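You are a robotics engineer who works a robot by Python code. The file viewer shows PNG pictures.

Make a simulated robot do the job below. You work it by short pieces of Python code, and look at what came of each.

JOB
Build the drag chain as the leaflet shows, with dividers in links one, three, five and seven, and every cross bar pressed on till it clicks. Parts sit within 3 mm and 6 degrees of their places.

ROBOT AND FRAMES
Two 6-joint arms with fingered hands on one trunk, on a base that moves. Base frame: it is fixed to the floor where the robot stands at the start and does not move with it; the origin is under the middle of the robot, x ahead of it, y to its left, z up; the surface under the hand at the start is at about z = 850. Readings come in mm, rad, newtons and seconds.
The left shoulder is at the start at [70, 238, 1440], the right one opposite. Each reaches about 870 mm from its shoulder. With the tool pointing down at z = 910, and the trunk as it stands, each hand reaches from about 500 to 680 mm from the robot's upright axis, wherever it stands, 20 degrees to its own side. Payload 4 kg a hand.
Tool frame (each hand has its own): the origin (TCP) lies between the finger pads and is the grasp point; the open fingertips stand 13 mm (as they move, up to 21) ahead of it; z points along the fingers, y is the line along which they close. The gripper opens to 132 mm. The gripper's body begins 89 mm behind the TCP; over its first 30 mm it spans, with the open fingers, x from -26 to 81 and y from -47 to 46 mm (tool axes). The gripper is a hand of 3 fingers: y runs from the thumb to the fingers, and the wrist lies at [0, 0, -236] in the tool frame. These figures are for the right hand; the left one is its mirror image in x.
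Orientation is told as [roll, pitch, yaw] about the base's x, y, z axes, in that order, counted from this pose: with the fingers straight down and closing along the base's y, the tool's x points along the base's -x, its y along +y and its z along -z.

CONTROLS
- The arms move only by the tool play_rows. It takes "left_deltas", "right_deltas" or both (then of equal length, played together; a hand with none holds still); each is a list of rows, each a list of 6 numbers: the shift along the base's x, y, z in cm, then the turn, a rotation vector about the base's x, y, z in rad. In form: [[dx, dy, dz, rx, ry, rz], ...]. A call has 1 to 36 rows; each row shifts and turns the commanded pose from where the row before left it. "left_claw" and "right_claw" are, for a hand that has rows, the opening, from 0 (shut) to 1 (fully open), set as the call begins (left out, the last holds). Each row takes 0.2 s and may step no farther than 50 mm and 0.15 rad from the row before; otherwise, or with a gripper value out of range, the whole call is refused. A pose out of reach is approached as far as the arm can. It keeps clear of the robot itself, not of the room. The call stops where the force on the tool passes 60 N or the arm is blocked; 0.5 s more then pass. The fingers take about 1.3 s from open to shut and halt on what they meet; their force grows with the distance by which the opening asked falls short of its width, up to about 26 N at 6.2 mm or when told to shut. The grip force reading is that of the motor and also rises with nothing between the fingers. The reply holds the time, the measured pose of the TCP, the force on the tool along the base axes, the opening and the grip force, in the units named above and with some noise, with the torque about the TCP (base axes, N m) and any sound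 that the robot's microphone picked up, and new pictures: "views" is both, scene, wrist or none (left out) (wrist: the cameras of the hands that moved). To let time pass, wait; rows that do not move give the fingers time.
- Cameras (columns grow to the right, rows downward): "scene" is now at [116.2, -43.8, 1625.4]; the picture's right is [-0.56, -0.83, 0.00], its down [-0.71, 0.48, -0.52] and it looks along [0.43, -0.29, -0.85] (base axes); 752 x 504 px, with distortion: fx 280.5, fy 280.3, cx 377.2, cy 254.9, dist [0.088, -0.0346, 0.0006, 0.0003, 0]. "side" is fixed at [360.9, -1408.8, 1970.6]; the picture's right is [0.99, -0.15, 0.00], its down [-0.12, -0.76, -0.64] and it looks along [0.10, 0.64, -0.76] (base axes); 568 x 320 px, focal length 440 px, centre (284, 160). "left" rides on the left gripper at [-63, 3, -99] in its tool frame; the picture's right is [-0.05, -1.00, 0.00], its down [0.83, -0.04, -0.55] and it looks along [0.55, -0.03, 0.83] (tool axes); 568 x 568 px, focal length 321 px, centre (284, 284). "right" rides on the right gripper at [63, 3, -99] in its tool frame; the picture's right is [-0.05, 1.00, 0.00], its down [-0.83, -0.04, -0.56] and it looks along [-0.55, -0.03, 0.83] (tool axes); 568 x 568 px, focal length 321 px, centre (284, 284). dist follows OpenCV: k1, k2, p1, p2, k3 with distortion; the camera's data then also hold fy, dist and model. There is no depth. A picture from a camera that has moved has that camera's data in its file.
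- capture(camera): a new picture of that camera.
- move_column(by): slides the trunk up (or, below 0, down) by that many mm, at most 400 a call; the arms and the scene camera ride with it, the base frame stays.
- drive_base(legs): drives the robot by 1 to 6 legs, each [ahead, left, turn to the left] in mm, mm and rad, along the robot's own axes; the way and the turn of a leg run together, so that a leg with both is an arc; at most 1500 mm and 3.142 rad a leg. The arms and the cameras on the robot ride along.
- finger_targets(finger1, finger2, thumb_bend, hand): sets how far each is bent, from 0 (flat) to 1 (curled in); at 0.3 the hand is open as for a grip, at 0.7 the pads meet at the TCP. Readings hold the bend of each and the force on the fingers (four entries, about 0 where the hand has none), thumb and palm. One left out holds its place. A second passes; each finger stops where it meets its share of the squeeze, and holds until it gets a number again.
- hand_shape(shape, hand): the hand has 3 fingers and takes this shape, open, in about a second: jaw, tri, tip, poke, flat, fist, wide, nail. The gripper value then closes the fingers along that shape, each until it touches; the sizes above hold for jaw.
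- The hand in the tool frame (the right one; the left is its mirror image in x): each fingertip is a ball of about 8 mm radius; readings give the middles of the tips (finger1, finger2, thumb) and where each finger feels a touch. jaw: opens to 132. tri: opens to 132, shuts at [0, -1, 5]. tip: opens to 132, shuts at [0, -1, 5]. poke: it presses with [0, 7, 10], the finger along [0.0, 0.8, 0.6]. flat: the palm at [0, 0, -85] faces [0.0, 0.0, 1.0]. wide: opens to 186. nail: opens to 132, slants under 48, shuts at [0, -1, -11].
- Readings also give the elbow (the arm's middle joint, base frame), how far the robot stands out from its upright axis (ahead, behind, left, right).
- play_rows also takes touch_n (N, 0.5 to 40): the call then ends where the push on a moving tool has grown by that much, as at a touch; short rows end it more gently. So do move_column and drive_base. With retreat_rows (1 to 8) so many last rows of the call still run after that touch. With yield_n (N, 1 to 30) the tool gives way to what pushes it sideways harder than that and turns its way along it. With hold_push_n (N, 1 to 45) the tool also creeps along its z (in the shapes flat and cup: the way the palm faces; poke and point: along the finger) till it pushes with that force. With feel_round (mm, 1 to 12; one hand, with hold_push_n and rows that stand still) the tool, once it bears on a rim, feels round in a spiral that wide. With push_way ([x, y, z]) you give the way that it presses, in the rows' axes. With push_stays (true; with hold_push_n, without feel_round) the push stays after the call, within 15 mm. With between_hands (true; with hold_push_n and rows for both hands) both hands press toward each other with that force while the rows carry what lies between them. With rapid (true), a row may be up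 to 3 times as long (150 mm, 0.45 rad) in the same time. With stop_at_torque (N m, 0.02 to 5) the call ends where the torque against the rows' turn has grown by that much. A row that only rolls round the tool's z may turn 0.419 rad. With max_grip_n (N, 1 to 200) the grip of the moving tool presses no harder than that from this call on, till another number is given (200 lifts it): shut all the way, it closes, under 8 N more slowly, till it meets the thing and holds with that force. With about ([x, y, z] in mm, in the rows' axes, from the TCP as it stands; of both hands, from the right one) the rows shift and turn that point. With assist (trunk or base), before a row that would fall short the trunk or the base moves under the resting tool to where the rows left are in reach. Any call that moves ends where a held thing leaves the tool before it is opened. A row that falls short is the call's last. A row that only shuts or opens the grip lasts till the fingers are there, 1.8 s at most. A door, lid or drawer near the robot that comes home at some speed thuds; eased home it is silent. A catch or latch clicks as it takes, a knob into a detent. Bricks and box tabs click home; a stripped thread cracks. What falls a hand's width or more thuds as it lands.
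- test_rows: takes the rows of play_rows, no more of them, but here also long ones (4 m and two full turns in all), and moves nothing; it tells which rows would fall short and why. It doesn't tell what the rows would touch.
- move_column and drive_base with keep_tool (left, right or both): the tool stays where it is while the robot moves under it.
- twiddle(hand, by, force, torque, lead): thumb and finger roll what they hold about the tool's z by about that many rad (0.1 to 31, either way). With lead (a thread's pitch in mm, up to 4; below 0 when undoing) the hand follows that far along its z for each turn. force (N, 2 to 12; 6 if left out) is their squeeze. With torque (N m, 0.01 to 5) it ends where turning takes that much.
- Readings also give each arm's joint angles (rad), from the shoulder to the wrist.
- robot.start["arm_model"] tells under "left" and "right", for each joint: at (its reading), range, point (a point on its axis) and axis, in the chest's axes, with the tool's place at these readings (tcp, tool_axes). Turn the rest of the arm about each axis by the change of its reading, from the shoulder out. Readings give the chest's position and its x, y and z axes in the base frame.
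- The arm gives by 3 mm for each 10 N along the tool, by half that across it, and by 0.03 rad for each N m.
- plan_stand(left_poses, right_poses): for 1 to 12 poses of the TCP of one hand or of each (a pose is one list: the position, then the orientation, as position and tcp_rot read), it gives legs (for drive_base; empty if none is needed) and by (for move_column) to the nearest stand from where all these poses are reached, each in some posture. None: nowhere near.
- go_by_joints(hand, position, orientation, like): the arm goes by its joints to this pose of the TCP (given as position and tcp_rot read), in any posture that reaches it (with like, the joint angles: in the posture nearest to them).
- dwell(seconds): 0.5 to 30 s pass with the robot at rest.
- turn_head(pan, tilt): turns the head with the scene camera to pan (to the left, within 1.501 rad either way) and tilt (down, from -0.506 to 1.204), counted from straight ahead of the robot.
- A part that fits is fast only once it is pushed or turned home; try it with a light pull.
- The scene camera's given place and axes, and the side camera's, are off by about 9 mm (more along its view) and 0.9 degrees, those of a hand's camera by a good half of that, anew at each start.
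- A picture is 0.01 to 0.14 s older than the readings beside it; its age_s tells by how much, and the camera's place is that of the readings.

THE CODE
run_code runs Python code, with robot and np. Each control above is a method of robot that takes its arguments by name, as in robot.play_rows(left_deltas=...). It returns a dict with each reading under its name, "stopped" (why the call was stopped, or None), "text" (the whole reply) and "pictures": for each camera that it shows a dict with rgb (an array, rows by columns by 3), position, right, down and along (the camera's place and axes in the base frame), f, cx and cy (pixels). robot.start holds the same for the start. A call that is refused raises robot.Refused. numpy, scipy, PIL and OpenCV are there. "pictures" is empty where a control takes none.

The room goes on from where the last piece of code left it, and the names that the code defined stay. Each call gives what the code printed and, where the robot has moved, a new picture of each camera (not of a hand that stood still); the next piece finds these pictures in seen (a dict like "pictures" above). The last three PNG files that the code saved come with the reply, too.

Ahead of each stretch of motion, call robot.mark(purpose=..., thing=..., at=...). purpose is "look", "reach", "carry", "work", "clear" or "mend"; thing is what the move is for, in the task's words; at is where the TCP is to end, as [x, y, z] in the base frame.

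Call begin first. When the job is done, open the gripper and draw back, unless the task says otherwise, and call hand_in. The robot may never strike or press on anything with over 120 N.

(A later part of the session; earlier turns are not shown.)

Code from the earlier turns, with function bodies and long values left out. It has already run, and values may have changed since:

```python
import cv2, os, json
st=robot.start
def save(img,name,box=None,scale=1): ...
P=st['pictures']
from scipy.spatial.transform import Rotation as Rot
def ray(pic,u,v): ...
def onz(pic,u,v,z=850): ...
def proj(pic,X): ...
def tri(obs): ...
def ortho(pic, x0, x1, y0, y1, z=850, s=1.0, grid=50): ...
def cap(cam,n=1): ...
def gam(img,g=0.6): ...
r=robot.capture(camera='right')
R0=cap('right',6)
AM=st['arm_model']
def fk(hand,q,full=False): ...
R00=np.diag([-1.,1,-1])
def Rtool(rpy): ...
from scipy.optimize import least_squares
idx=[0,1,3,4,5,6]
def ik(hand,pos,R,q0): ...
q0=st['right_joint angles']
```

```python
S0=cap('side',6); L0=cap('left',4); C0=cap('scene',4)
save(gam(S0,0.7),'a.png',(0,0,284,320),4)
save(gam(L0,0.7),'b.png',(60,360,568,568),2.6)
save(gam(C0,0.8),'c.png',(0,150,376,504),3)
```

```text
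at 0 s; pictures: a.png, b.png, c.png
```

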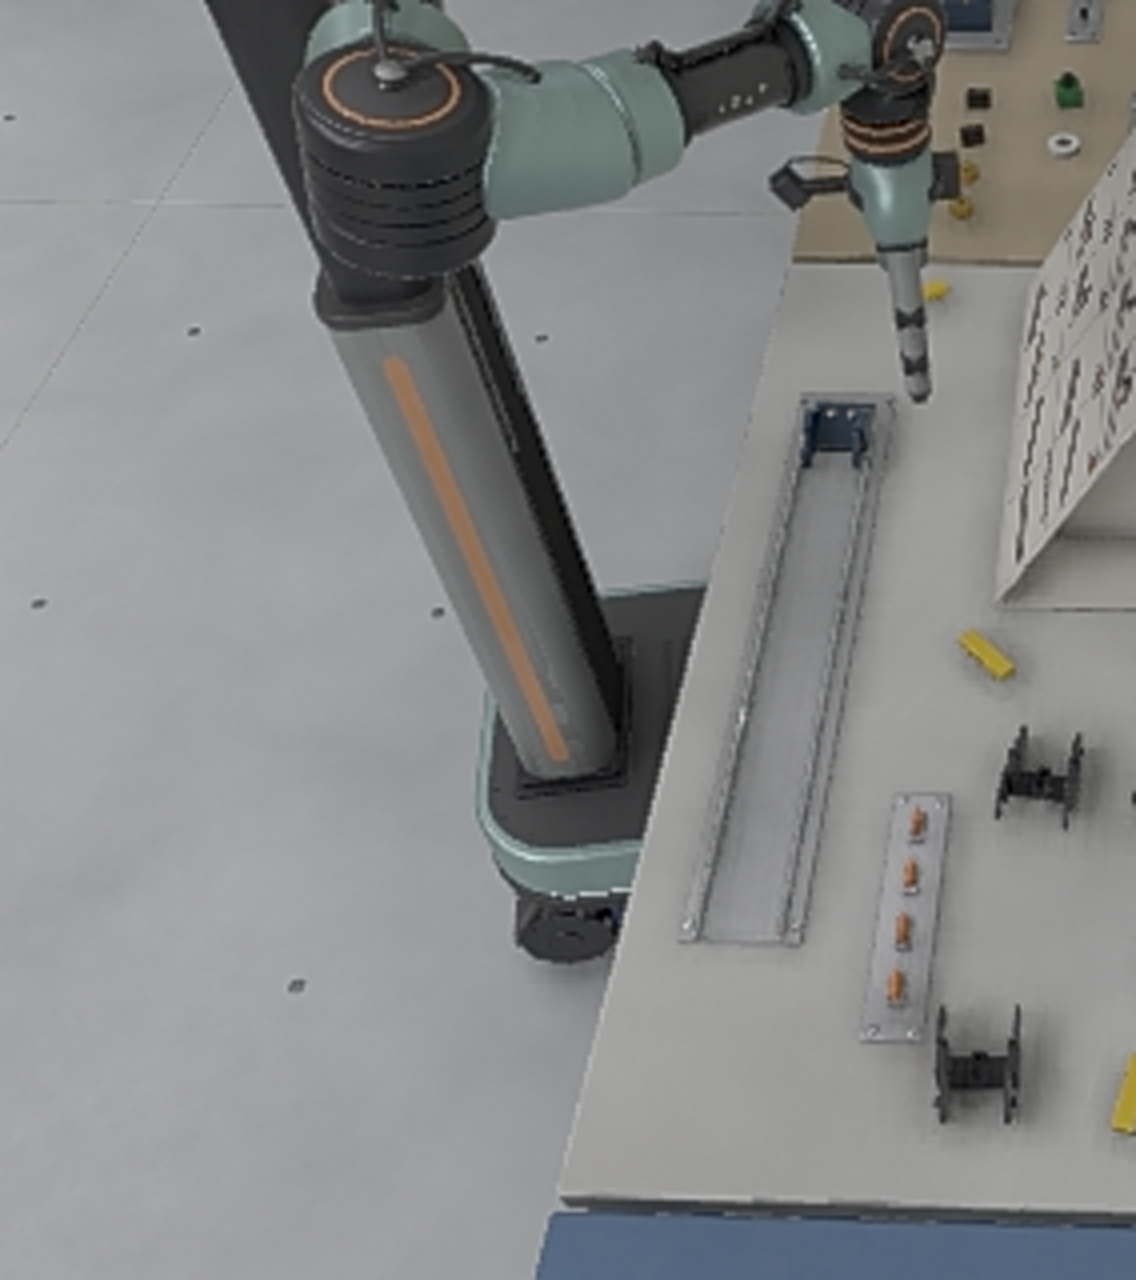

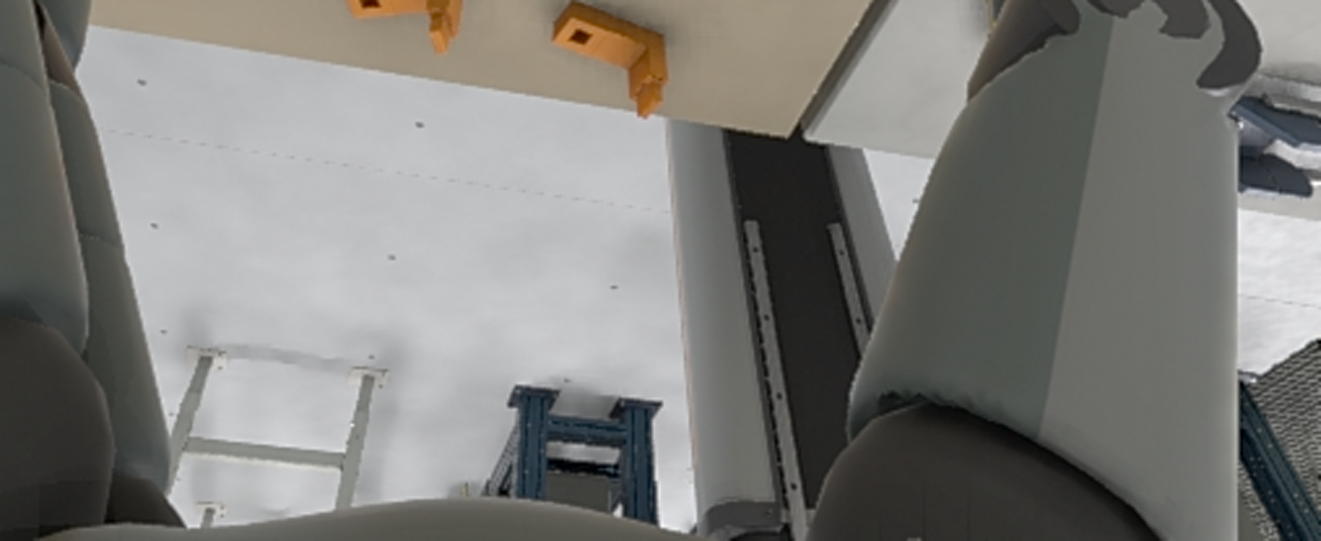

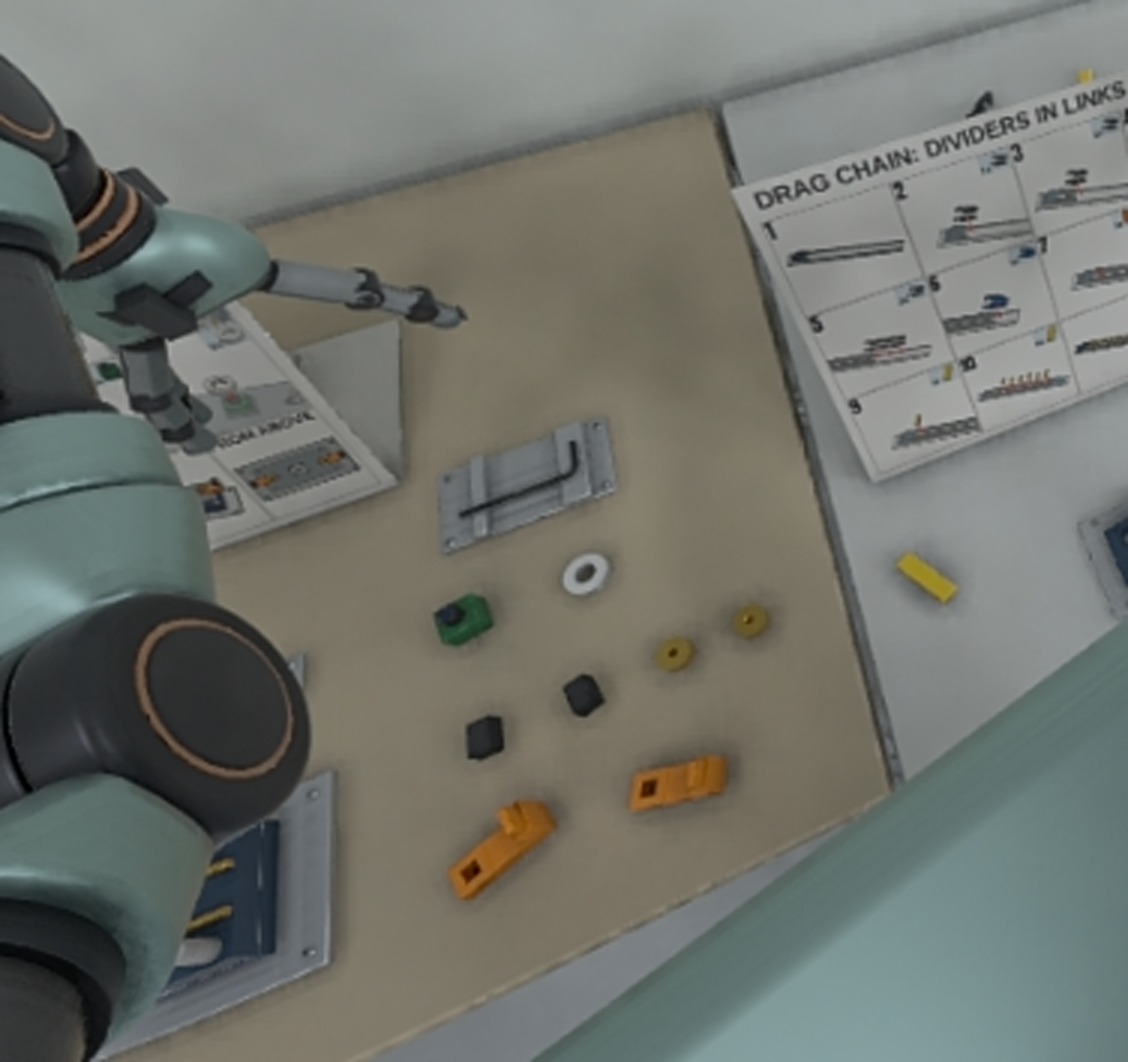

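```python
for z in [200,250,300]:
    print(z,onz(S0,151,149,z),onz(S0,177,146,z),onz(S0,136,212,z),onz(S0,161,211,z),onz(S0,120,195,z))
def rows_to(p0,R0_,p1,R1,n=None,maxs=45,maxr=0.14):
    d=np.array(p1,float)-np.array(p0,float); rv=Rot.from_matrix(R1@R0_.T).as_rotvec()
    if n is None: n=int(max(1,np.ceil(np.linalg.norm(d)/maxs),np.ceil(np.linalg.norm(rv)/maxr)))
    return [list(np.r_[d/10/n,rv/n]) for i in range(n)]
p0=np.array(st['right_position']);Rr=Rtool(st['right_tcp_rot'])
for p in [(265,-270,880),(230,-450,880),(195,-650,880),(420,-620,875),(530,-650,875),(345,-850,875),(385,-10,860)]:
    r=robot.test_rows(right_deltas=rows_to(p0,Rr,p,Rtool([0,0,-1.75])))
    print(p,r['text'])
r=robot.plan_stand(right_poses=[[265,-270,880,0,0,-1.75],[230,-450,880,0,0,-1.75],[195,-650,880,0,0,-1.75],[420,-620,875,0,0,1.4],[530,-650,875,0,0,0],[345,-850,875,0,0,1.5]])
print(r)
r=robot.plan_stand(right_poses=[[785,-155,875,0,0,0],[805,-325,875,0,0,-2]])
print(r)
```

```text
200 [-109.16  251.82  200.  ] [ 29.08 252.61 200.  ] [-163.43 -147.85  200.  ] [ -45.2  -160.17  200.  ] [-247.83  -33.95  200.  ]
250 [-95.88 204.92 250.  ] [ 38.45 205.7  250.  ] [-148.62 -183.46  250.  ] [ -33.73 -195.43  250.  ] [-230.64  -72.77  250.  ]
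300 [-82.61 158.03 300.  ] [ 47.82 158.78 300.  ] [-133.82 -219.07  300.  ] [ -22.26 -230.69  300.  ] [-213.45 -111.59  300.  ]
(265, -270, 880) every row is in reach
right fingertips at the last pose, as now bent (base frame): [[339.0, -271.0, 876.0], [334.0, -295.0, 876.0], [190.0, -256.0, 877.0]]
(230, -450, 880) right hand would fall short: row 1, 2, 3, 4, 5, 6, 7, 8, 9, 11, 13 (row 1: the arm can't take that pose from this posture; short by 12.0 mm and 0.07 rad; another posture of the arm reaches the last pose; with assist the robot looks for a place from which the rows are in reach)
right fingertips at the last pose, as now bent (base frame): [[303.0, -452.0, 876.0], [299.0, -475.0, 876.0], [155.0, -437.0, 877.0]]
(195, -650, 880) right hand would fall short: row 1, 2, 3, 4, 5, 6, 7, 8, 9, 10, 11, 12, 13 (row 1: the arm can't take that pose from this posture; short by 30.0 mm and 0.122 rad; another posture of the arm reaches the last pose; with assist the robot looks for a place from which the rows are in reach)
right fingertips at the last pose, as now bent (base frame): [[268.0, -651.0, 876.0], [264.0, -674.0, 876.0], [120.0, -636.0, 877.0]]
(420, -620, 875) every row is in reach
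right fingertips at the last pose, as now bent (base frame): [[493.0, -621.0, 870.0], [489.0, -644.0, 870.0], [344.0, -606.0, 872.0]]
(530, -650, 875) right hand would fall short: row 12, 13 (row 12: the arm is stretched; short by 31.0 mm and 0.122 rad; the last pose is in reach with the trunk moved by -200.0 mm; with assist the robot looks for a place from which the rows are in reach)
right fingertips at the last pose, as now bent (base frame): [[604.0, -651.0, 870.0], [599.0, -674.0, 870.0], [455.0, -636.0, 872.0]]
(345, -850, 875) right hand would fall short: row 1, 2, 3, 4, 5, 6, 7, 8, 9, 10, 11, 12, 13 (row 1: the arm can't take that pose from this posture; short by 39.0 mm and 0.122 rad; no clear posture reaches the last pose from here; it does with the base 0.0 mm ahead and -200.0 to the left; with assist the robot looks for a place from which the rows are in reach)
right fingertips at the last pose, as now bent (base frame): [[419.0, -851.0, 870.0], [415.0, -874.0, 870.0], [270.0, -836.0, 872.0]]
(385, -10, 860) right hand would fall short: row 3, 4, 5, 6, 7, 8, 9, 10, 11, 12, 13 (row 3: joint 2 at its end (1 is at the shoulder); short by 23.0 mm and 0.087 rad; no clear posture reaches the last pose from here; it does with the base 0.0 mm ahead and 200.0 to the left; with assist the robot looks for a place from which the rows are in reach)
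right fingertips at the last pose, as now bent (base frame): [[458.0, -11.0, 856.0], [454.0, -35.0, 856.0], [309.0, 4.0, 857.0]]
{'stopped': None, 'text': 'legs: None\nby: None', 'legs': None, 'by': None, 'pictures': {}}
{'stopped': None, 'text': 'legs: [[75.0, -225.0, 0.0], [0.0, 0.0, 0.524]]\nby: -200.0', 'legs': [[75.0, -225.0, 0.0], [0.0, 0.0, 0.524]], 'by': -200.0, 'pictures': {}}
at 0 s; pictures: scene, side
```

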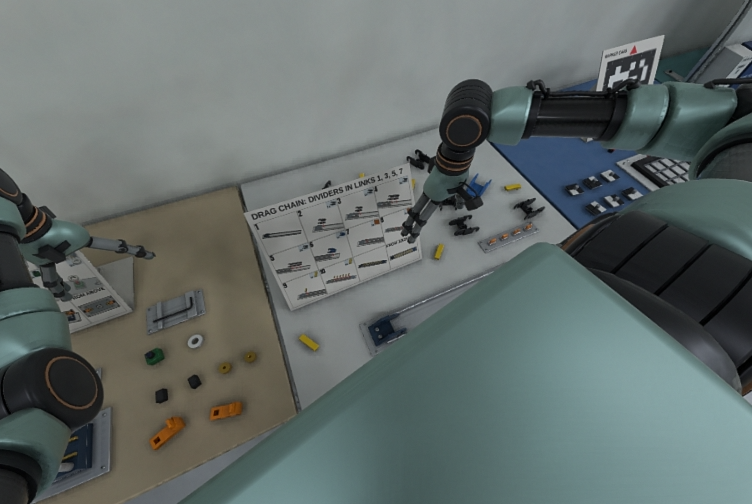

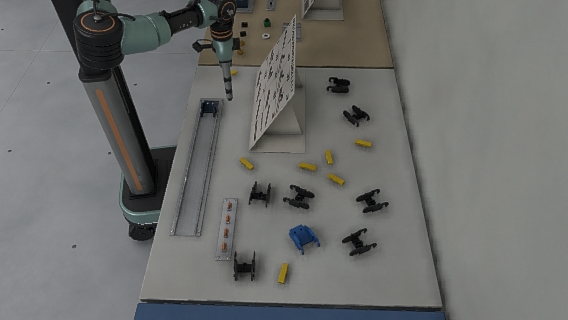

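```python
def rodr(a,t):
    K=np.array([[0,-a[2],a[1]],[a[2],0,-a[0]],[-a[1],a[0],0]])
    return np.eye(3)+np.sin(t)*K+(1-np.cos(t))*K@K
MOD={}
for h in ['left','right']:
    m=AM[h]; ax=np.array(m['axis'],float); n=np.linalg.norm(ax,axis=1); ax[n>0]/=n[n>0,None]
    MOD[h]=dict(ax=ax,pt=np.array(m['point'],float),at=np.array(m['at']),lo=np.array(m['range'])[:,0],hi=np.array(m['range'])[:,1],tcp=np.array(m['tcp']),R=np.array(m['tool_axes']).T)
def fkj(h,q):
    m=MOD[h]; R=np.eye(3); t=np.zeros(3); ps=[];as_=[]
    for i in idx:
        ps.append(R@m['pt'][i]+t); as_.append(R@m['ax'][i])
        Ri=rodr(m['ax'][i],q[i]-m['at'][i]); t=t+R@(m['pt'][i]-Ri@m['pt'][i]); R=R@Ri
    p=R@m['tcp']+t; ps=np.array(ps);as_=np.array(as_)
    J=np.r_[np.cross(as_,p-ps).T,200*as_.T]
    return p,R@m['R'],J,ps
def ik2(h,pos,R,q0,it=40):
    q=np.array(q0,float); m=MOD[h]
    for k in range(it):
        p,Rr,J,ps=fkj(h,q)
        e=np.r_[pos-p,200*cv2.Rodrigues(R@Rr.T)[0].ravel()]
        if np.linalg.norm(e)<0.3: break
        dq=np.linalg.solve(J.T@J+30*np.eye(6),J.T@e); s=np.abs(dq).max()
        if s>0.4: dq*=0.4/s
        q[idx]+=dq
        q[:6]=np.clip(q[:6],m['lo'][:6],m['hi'][:6])
    return q,np.linalg.norm(e),ps
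TH=np.deg2rad(-9.9)
U=np.array([np.cos(TH),np.sin(TH),0]);V=np.array([-np.sin(TH),np.cos(TH),0]);Z=np.array([0,0,1.])
def uv(u,v,z=0): return U*u+V*v+Z*z
def touv(p): p=np.array(p,float); return np.array([p[:2]@U[:2],p[:2]@V[:2]])
def Rz(a): return rodr(Z,a)
def arm_at(h,base,p,R,q0=None):
    # base=(x,y,heading,trunk dz)
    Rb=Rz(base[2]); o=np.array([base[0],base[1],1439+base[3]])+Rb@np.array([4.,0,0])
    if q0 is None:
        q0=[0.4,0.4,0,1.3,0.4 if h=='right' else -0.4,-1.5,0]
    q,e,ps=ik2(h,Rb.T@(np.array(p,float)-o),Rb.T@R,q0)
    return q,e,ps@Rb.T+o
print(touv([545,-449]),touv([400,-422]), tri([(C0,244.7,212.5),(S0,297,14)]))
LU,LV0,LV1,LZ=614,-350,70,1117
def clear_leaf(ps):
    sh,el,wr=ps[1],ps[2],ps[4]
    best=1e9
    for a,b,r0,r1 in [(sh,el,60,60),(el,el+(wr-el)*0.45,60,50),(el+(wr-el)*0.45,wr,36,45)]:
        for t in np.linspace(0,1,8):
            p=a+(b-a)*t; u,v=touv(p)
            s=np.clip(((u-467)*147+(p[2]-850)*267)/(147**2+267**2),0,1)
            d=np.linalg.norm([u-467-147*s,p[2]-850-267*s,max(0,v-LV1,LV0-v)])-(r0+(r1-r0)*t)
            best=min(best,d)
    return best
objs=dict(A=(520,-538),B=(639,-548),C=(487,-783),D=(864,-560),E=(808,-706),F=(849,-182),G=(800,-18),blue=(647,-684),dv0=(426,-580),dv3=(426,-722),b1=(466,-414),b2=(673,-423),b3=(745,-383),b4=(761,-473),b5=(868,-320),b6=(597,-804),b7=(376,55),T1=(315,-215),T4=(315,-380),T7=(315,-545),T8=(315,-600))
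def check(h,u,v,hd,dz,names=None,z=872):
    b=uv(u,v); base=(b[0],b[1],TH+np.deg2rad(hd),dz); out=[]
    for k,(ou,ov) in objs.items():
        if names and k not in names: continue
        q,e,ps=arm_at(h,base,uv(ou,ov,z),Rtool([0,0,0]))
        if e<1 and q[3]>0.3 and abs(q[5])<1.97 and -0.35<q[1]<1.4 and q[3]<2.45: out.append('%s(%.1f,%.1f,%.1f|%d)'%(k,q[1],q[3],q[5],min(999,clear_leaf(ps))))
    print(h,u,v,hd,dz,' '.join(out))
check('right',0,0,10,0)
for a in [(0,-200,0,0),(50,-300,0,0),(100,-300,0,0),(50,-300,30,0),(130,-350,30,0),(130,-400,45,0),(200,-350,0,0),(130,-350,30,-80)]:
    check('right',*a)
for a in [(0,-350,0,0),(130,-400,-30,0),(150,-350,-45,0),(150,-300,-45,50),(180,-350,-30,50),(250,-400,0,50),(250,-500,0,50)]:
    check('left',*a)
```

```text
[ 614.08 -348.61] [ 466.6  -346.94] (array([ 622.17,  -34.51, 1121.09]), [array([2.7, 2.4]), array([ 1.3, -1.7])])
right 0 0 10 0 A(0.7,0.7,-1.3|158) dv0(0.9,1.0,-1.2|235) b1(0.7,1.4,-1.4|95) T1(0.1,2.0,-1.6|212) T4(0.9,1.9,-1.1|214) T7(1.2,1.5,-0.7|278) T8(1.2,1.3,-0.8|314)
right 0 -200 0 0 A(0.2,1.1,-1.5|158) C(0.6,0.4,-1.2|375) dv0(0.4,1.5,-1.5|235) dv3(0.6,1.2,-1.4|360) b1(-0.1,1.4,-1.6|95) T4(-0.2,1.9,-1.6|214) T7(0.4,1.9,-1.5|278) T8(0.6,1.8,-1.4|314)
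right 50 -300 0 0 A(0.0,1.4,-1.6|158) B(0.0,0.7,-1.4|153) C(0.6,1.2,-1.4|401) dv0(0.1,1.8,-1.6|235) dv3(0.6,1.6,-1.5|360) T7(0.0,2.0,-1.6|278) T8(0.3,2.0,-1.5|314)
right 100 -300 0 0 A(0.0,1.6,-1.6|158) B(0.0,1.1,-1.5|154) C(0.7,1.4,-1.4|401) blue(0.3,0.9,-1.4|278) dv0(0.2,1.9,-1.6|235) dv3(0.7,1.7,-1.4|360) b2(-0.2,0.8,-1.4|39) b6(0.5,0.9,-1.4|378) T7(0.0,2.1,-1.5|278) T8(0.3,2.1,-1.4|314)
right 50 -300 30 0 A(0.8,1.8,-1.3|158) B(0.7,1.4,-1.4|154) blue(0.9,1.1,-1.2|290) dv0(1.0,2.0,-0.9|235) b1(0.3,1.9,-1.6|95) b2(0.4,1.2,-1.5|45) b3(0.3,0.7,-1.3|32) b4(0.5,0.6,-1.3|98) b6(1.1,0.9,-1.0|398) T4(-0.2,2.2,-1.4|214) T7(0.7,2.2,-1.0|278)
right 130 -350 30 0 A(0.6,2.0,-1.3|158) B(0.6,1.7,-1.4|154) E(0.7,0.6,-1.2|269) blue(1.0,1.5,-1.0|290) dv0(0.7,2.1,-1.1|235) b1(-0.1,2.0,-1.6|95) b2(0.3,1.5,-1.6|48) b3(0.2,1.2,-1.5|44) b4(0.4,1.2,-1.5|124) b6(1.3,1.4,-0.6|409) T7(0.2,2.2,-1.1|278)
right 130 -400 45 0 A(0.8,2.1,-1.1|158) B(1.0,1.8,-1.1|154) D(0.8,0.7,-1.3|202) E(1.0,0.9,-1.1|322) dv0(0.7,2.2,-1.0|235) b1(0.1,2.1,-1.5|95) b2(0.5,1.7,-1.5|49) b3(0.5,1.3,-1.5|64) b4(0.7,1.4,-1.4|141)
right 200 -350 0 0 A(-0.2,1.9,-1.6|158) B(-0.1,1.5,-1.6|154) C(0.8,1.8,-1.3|401) blue(0.3,1.5,-1.6|289) dv0(-0.0,2.1,-1.5|235) dv3(0.7,2.0,-1.3|360) b4(-0.2,0.9,-1.4|104) b6(0.6,1.5,-1.4|408) T7(-0.3,2.2,-1.2|278) T8(0.1,2.2,-1.3|314)
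right 130 -350 30 -80 A(1.0,2.2,-1.3|158) B(0.9,1.9,-1.5|154) D(0.6,0.8,-1.5|175) E(0.9,1.0,-1.4|302) b1(-0.1,2.3,-1.8|96) b2(0.3,1.8,-1.8|49) b3(0.3,1.4,-1.8|50) b4(0.5,1.4,-1.7|131)
left 0 -350 0 0 b7(0.5,1.6,-1.5|159)
left 130 -400 -30 0 B(-0.2,1.2,-1.5|93) F(0.5,0.4,-1.2|38) G(0.8,0.6,-1.2|21) b2(0.0,1.4,-1.6|-6) b3(0.2,1.1,-1.5|-23) b4(0.0,0.8,-1.4|5) T1(0.1,2.2,-1.1|212)
left 150 -350 -45 0 A(-0.3,1.6,-1.6|144) B(-0.1,1.4,-1.6|62) F(0.8,1.0,-1.3|25) G(1.1,1.0,-0.9|55) blue(-0.2,0.6,-1.3|127) b1(-0.3,2.0,-1.5|95) b2(0.2,1.6,-1.6|-29) b3(0.4,1.4,-1.5|-35) b4(0.2,1.1,-1.5|-29) b5(0.6,0.8,-1.4|16)
left 150 -300 -45 50 A(-0.3,1.3,-1.4|140) B(-0.1,0.9,-1.3|67) F(0.6,0.8,-1.2|46) G(0.9,0.9,-1.0|49) b1(-0.3,1.7,-1.4|95) b2(0.1,1.3,-1.4|-20) b3(0.3,1.1,-1.4|-9) b4(0.1,0.7,-1.2|20) T1(-0.3,2.0,-1.0|212)
left 180 -350 -30 50 B(-0.3,0.9,-1.3|84) F(0.4,0.7,-1.2|40) G(0.7,0.9,-1.2|26) b2(-0.1,1.3,-1.4|-6) b3(0.0,1.1,-1.4|-7) b4(-0.1,0.6,-1.2|28) T1(-0.3,2.0,-0.9|212)
left 250 -400 0 50 G(0.2,0.5,-1.2|30) b7(0.9,1.8,-0.8|159) T1(-0.3,2.0,-1.0|212)
left 250 -500 0 50 b3(-0.2,1.0,-1.4|-3) b7(1.1,1.5,-0.6|159) T1(0.2,2.0,-1.0|212)
at 0 s; pictures: none, as the robot has not moved
```

```python
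yaws=dict(A=77,B=-35,C=80,D=-163,E=-161,F=112,G=-23,blue=112,T1=-100,T4=-100,T7=-100,T8=-100,T2=-100,T3=-100,T5=-100,T6=-100)
for i in range(1,9): objs['T%d'%i]=(315,-215-55*(i-1))
def wrap(a): return (a+np.pi)%(2*np.pi)-np.pi
def check(h,u,v,hd,dz,names=None,z=878):
    b=uv(u,v); base=(b[0],b[1],TH+np.deg2rad(hd),dz); out=[]
    for k,(ou,ov) in objs.items():
        if names and k not in names: continue
        ok=True;s=''
        for zz in [z,z+90]:
            q,e,ps=arm_at(h,base,uv(ou,ov,zz),Rtool([0,0,base[2]]))
            q7=wrap(q[6]-(np.deg2rad(yaws.get(k,-100))-base[2]))
            ok&= e<1 and q[3]>0.3 and abs(q[5])<1.97 and -0.35<q[1]<1.35 and q[3]<2.45
            if zz==z: s='%s(%.1f,%.1f,%.1f,%.2f|%d)'%(k,q[1],q[3],q[5],q7,min(999,clear_leaf(ps)))
        if ok: out.append(s)
    print(h,u,v,hd,dz,' '.join(out))
for a in [(0,0,25,0),(0,-60,25,0),(0,-100,30,0),(-20,-120,35,0),(0,-150,40,0),(20,-120,30,0),(-30,-150,30,0)]:
    check('right',*a)
ps=[robot.capture(camera='right')['pictures']['right'] for i in range(10)]
print(np.std([p['position'] for p in ps],0),np.std([p['along'] for p in ps],0)*1000,np.std([p['right'] for p in ps],0)*1000)
print(np.std([p['rgb'].astype(float) for p in ps],0).mean())
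for p in [(430,380,1170),(400,400,1150),(380,380,1140)]:
    print(arm_at('left',(0,0,0,0),p,Rtool([0,0,0]),st['left_joint angles'])[:2])
    print(robot.test_rows(left_deltas=rows_to(st['left_position'],R00,p,R00))['text'])
```

```text
right 0 0 25 0 T1(0.5,2.1,-1.3,0.72|215)
right 0 -60 25 0 b2(0.7,0.5,-1.2,-0.17|23) T1(0.2,2.1,-1.5,0.55|215) T2(0.5,2.1,-1.3,0.71|215)
right 0 -100 30 0 B(0.9,0.5,-1.2,-1.41|139) b2(0.7,0.8,-1.3,0.00|30) T1(0.1,2.1,-1.5,0.59|215) T2(0.4,2.2,-1.4,0.75|215)
right -20 -120 35 0 B(0.9,0.5,-1.1,-1.41|139) b2(0.8,0.7,-1.3,0.02|31) T1(0.2,2.1,-1.5,0.71|215) T2(0.5,2.2,-1.3,0.87|215)
right 0 -150 40 0 b2(0.9,1.0,-1.2,0.23|40) b3(0.7,0.3,-1.2,-0.06|23)
right 20 -120 30 0 B(0.9,0.8,-1.2,-1.23|149) b2(0.7,1.0,-1.3,0.12|35) T1(-0.0,2.2,-1.5,0.50|215)
right -30 -150 30 0 B(0.8,0.5,-1.2,-1.36|143) b2(0.6,0.6,-1.3,-0.01|30) T1(-0.0,2.1,-1.6,0.51|215) T2(0.2,2.1,-1.5,0.63|215) T3(0.5,2.1,-1.4,0.78|215)
[0. 0. 0.] [0. 0. 0.] [0. 0. 0.]
4.128726156973844
(array([ 0.36,  0.75,  0.  ,  2.03,  0.95, -2.01,  1.96]), np.float64(72.39505622984791))
left hand would fall short: row 2, 3, 4, 5, 6, 7 (row 2: joint 5 at its end (1 is at the shoulder); short by 25.0 mm and 0.0 rad; another posture of the arm reaches the last pose; with assist the robot looks for a place from which the rows are in reach)
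left fingertips at the last pose, as now bent (base frame): [[440.0, 455.0, 1166.0], [416.0, 455.0, 1166.0], [428.0, 306.0, 1167.0]]
(array([ 0.14,  1.01,  0.  ,  2.09,  1.14, -1.97,  2.04]), np.float64(0.11855515926086951))
left hand would fall short: row 2, 3, 4, 5, 6, 7 (row 2: joint 5 at its end (1 is at the shoulder); short by 30.0 mm and 0.0 rad; another posture of the arm reaches the last pose; with assist the robot looks for a place from which the rows are in reach)
left fingertips at the last pose, as now bent (base frame): [[410.0, 475.0, 1146.0], [386.0, 475.0, 1146.0], [398.0, 326.0, 1147.0]]
(array([ 0.06,  1.04,  0.  ,  2.18,  1.16, -1.92,  2.13]), np.float64(0.0009099013303051292))
left hand would fall short: row 2, 3, 4, 5, 6, 7, 8 (row 2: joint 5 at its end (1 is at the shoulder); short by 21.0 mm and 0.0 rad; another posture of the arm reaches the last pose; with assist the robot looks for a place from which the rows are in reach)
left fingertips at the last pose, as now bent (base frame): [[390.0, 455.0, 1136.0], [366.0, 455.0, 1136.0], [378.0, 306.0, 1137.0]]
at 0 s; pictures: scene, side
```

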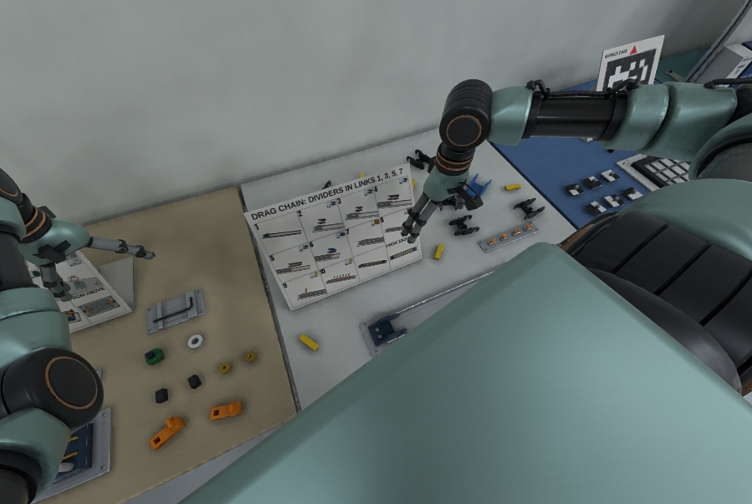

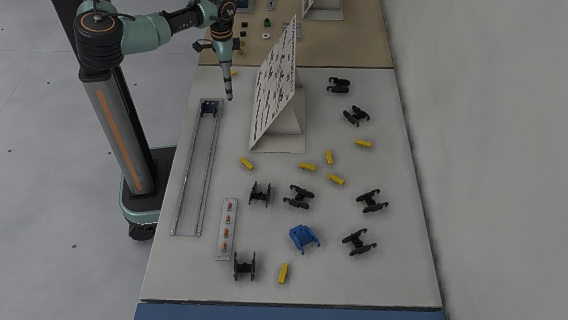

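```python
robot.mark(purpose='look',thing='room under the table and the tray',at=[230,-400,1132])
r=robot.drive_base(legs=[[-200,-70,0.17]])
print(r['text'])
C1=cap('scene',4);R1=cap('right',6);S1=cap('side',3)
save(gam(C1,0.8),'a.png',None,2)
save(np.rot90(gam(R1,0.8),2),'b.png',None,2)
```

```text
clock: 2.3
left_position: [410.2, 255.9, 1082.4]
left_tcp_rot: [0.001, 0.0, 0.169]
left_force: [-0.2, 0.1, -1.3]
left_moment: [-0.03, 0.0, -0.01]
left_grip_width: 131.9
left_gripper_force: 0.2
left_shape: jaw
left_bend: [0.3, 0.3, 0.3]
left_finger forces: [0.1, 0.1, 0.1, 0.0, 0.0, 0.0]
left_fingertips: [[-11.6, 74.3, 5.3], [12.1, 74.3, 4.8], [-0.3, -74.7, 4.1]]
left_joint angles: [0.909, 0.0, 0.0, 0.927, -0.002, -1.834, 1.571]
left_elbow: [104.0, 203.2, 1264.9]
right_position: [219.3, -404.2, 1132.1]
right_tcp_rot: [0.001, 0.001, 0.17]
right_force: [-0.5, 0.8, -0.3]
right_moment: [0.0, -0.02, -0.01]
right_grip_width: 132.1
right_gripper_force: 0.0
right_shape: jaw
right_bend: [0.3, 0.3, 0.3]
right_finger forces: [0.1, 0.0, 0.1, 0.1, 0.1, 0.0]
right_fingertips: [[13.5, 73.8, 4.3], [-12.4, 73.5, 5.0], [-0.5, -74.5, 4.4]]
right_joint angles: [-0.216, 1.517, 0.0, 2.258, 1.391, -1.438, -0.876]
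right_elbow: [-5.6, -620.9, 1416.1]
trunk travel left (down, up): [-885.0, 55.0]
robot x, y, heading: [-199.0, -86.7, 0.167]
stands out: [742.0, 270.0, 320.0, 629.0]
chest position: [-192.9, -89.9, 1439.2]
chest axes: [[0.9856, 0.1691, -0.0011], [-0.1691, 0.9856, 0.0014], [0.0013, -0.0011, 1.0]]
head pan, tilt: [-0.599, 1.021]
at 2 s; pictures: scene, right, left, side, a.png, b.png
```

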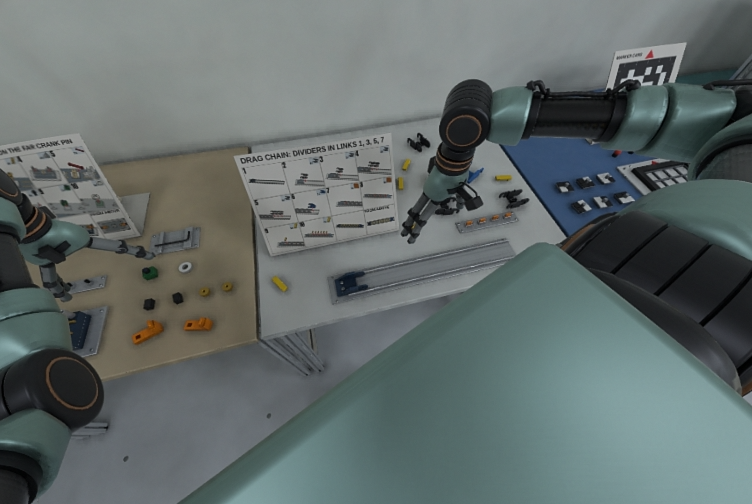

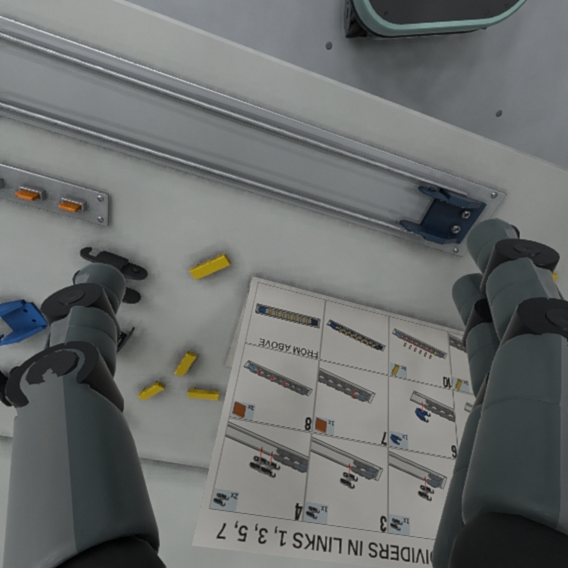

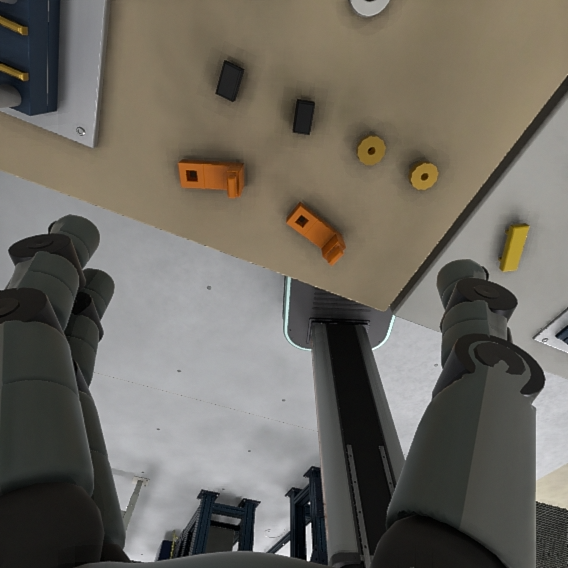

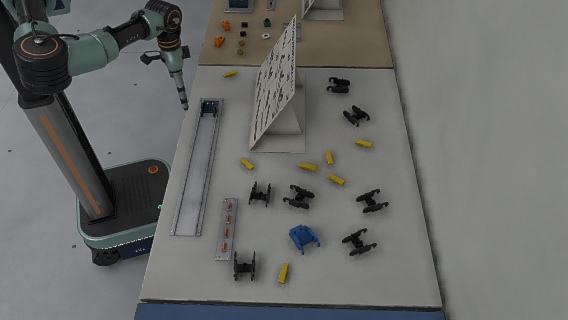

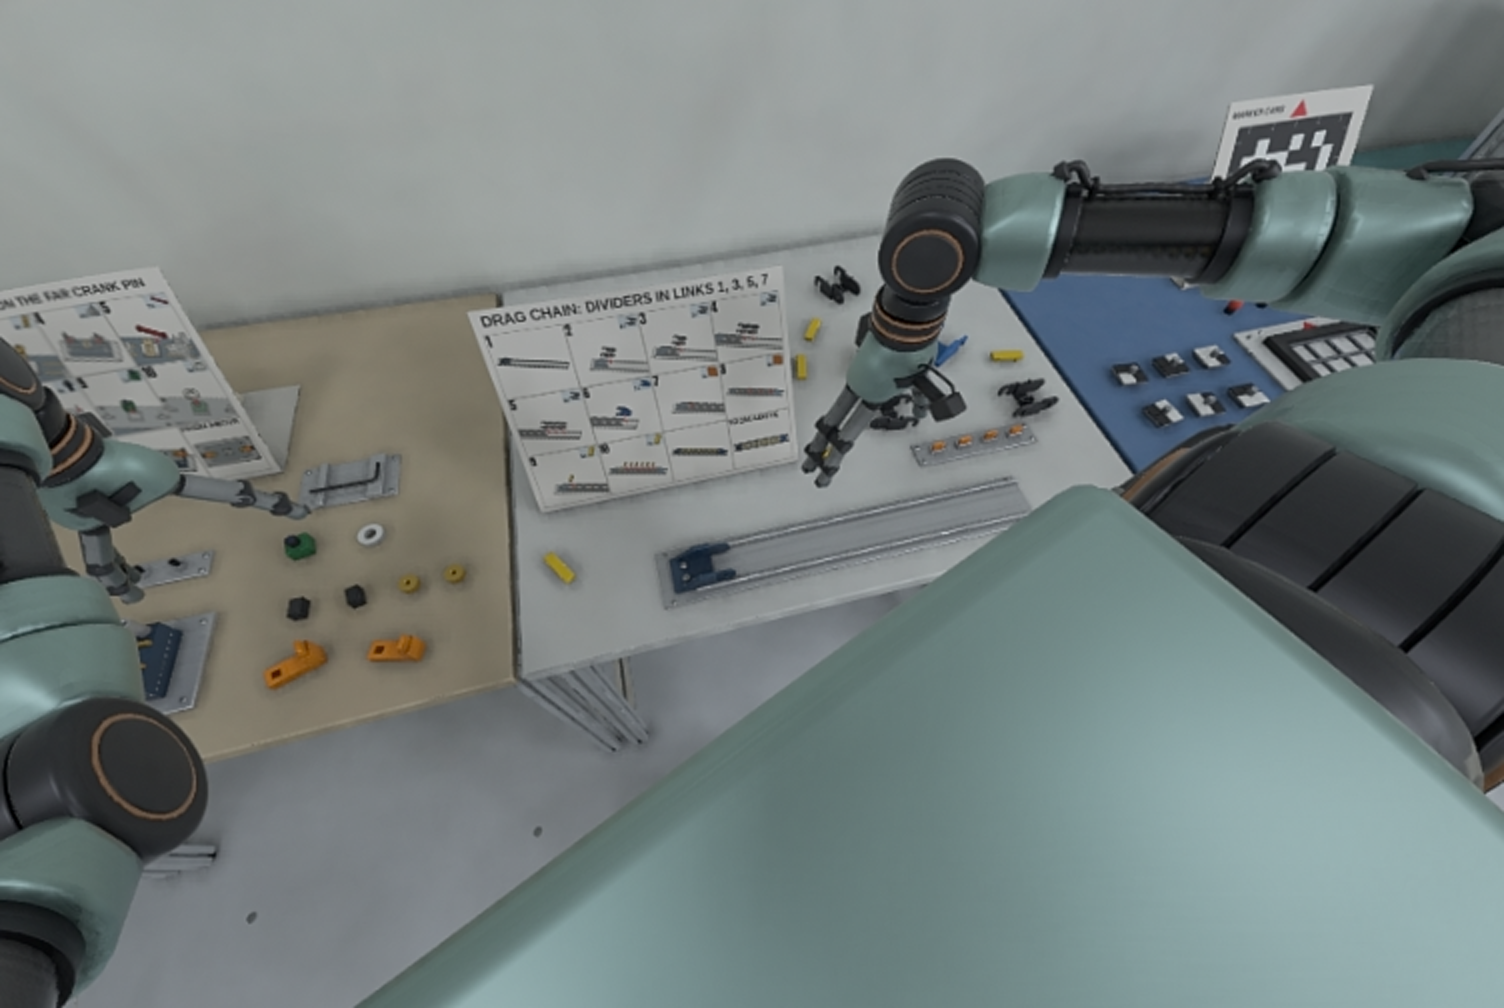

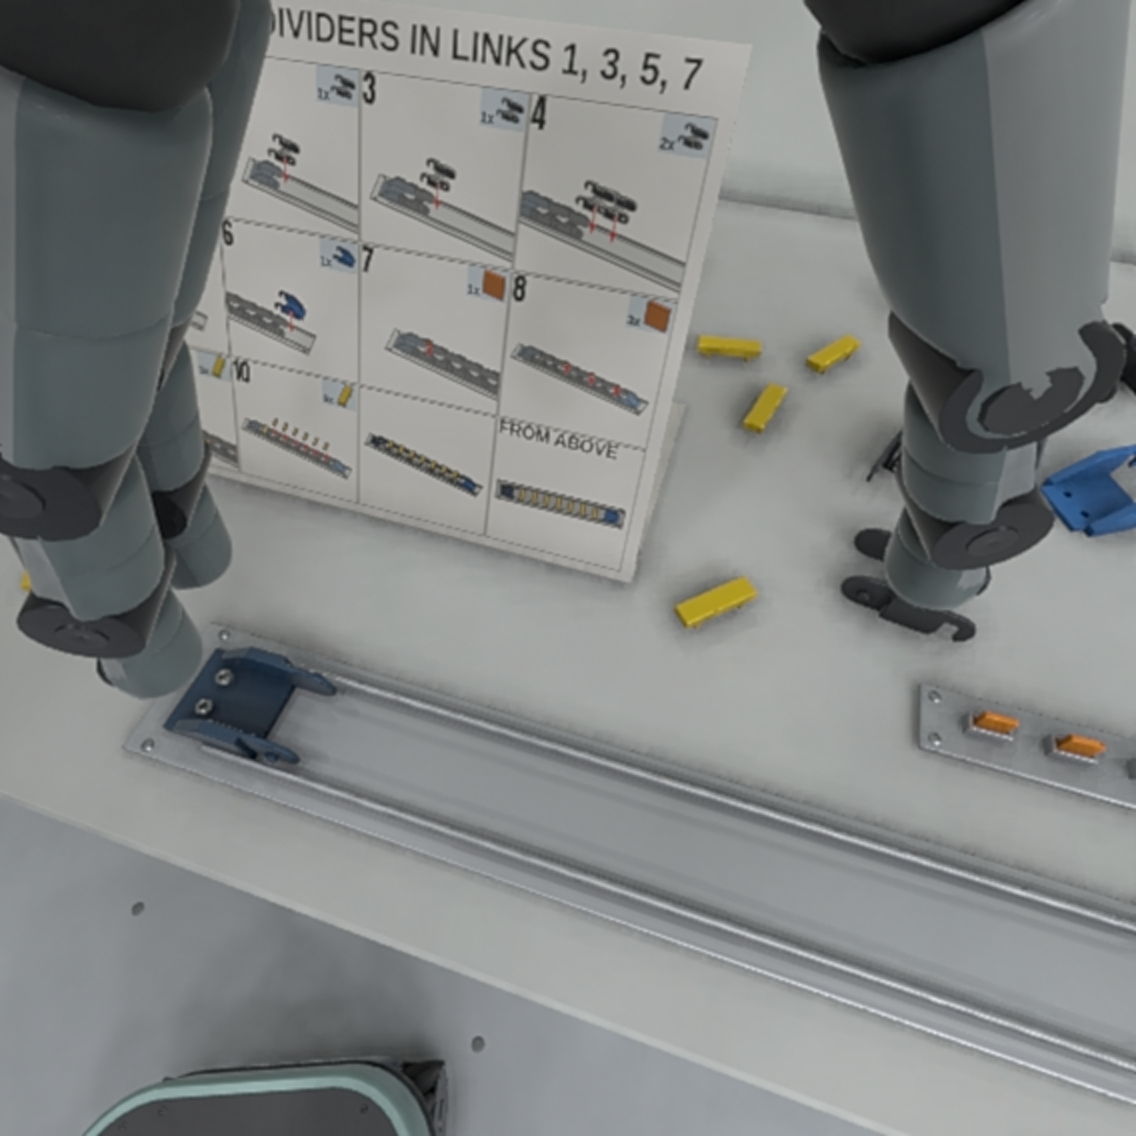

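```python
for p in [(322,371),(308,375),(450,297),(107,425),(316,350)]: print(p,touv(onz(C1,*p,0)))
for p in [(261,339),(460,291)]: print('edge',touv(onz(C1,*p,850)))
for p in [(568,175),(140,0)]: print('edge R',touv(onz(R1,*p,850)))
save(gam(C1,0.6),'a.png',(240,260,520,400),5)
save(np.rot90(gam(R1,0.6),2),'b.png',(320,250,568,420),6)
save(np.rot90(gam(R1,0.6),2),'c.png',(50,290,230,420),8)
```

```text
(322, 371) [275.13  96.35]
(308, 375) [275.36 170.43]
(450, 297) [ 495.23 -731.27]
(107, 425) [ 313.19 1112.44]
(316, 350) [390.68 112.85]
edge [225.23 127.28]
edge [ 217.95 -449.27]
edge R [226.8  -33.54]
edge R [ 210.94 -516.9 ]
at 2 s; pictures: a.png, b.png, c.png
```

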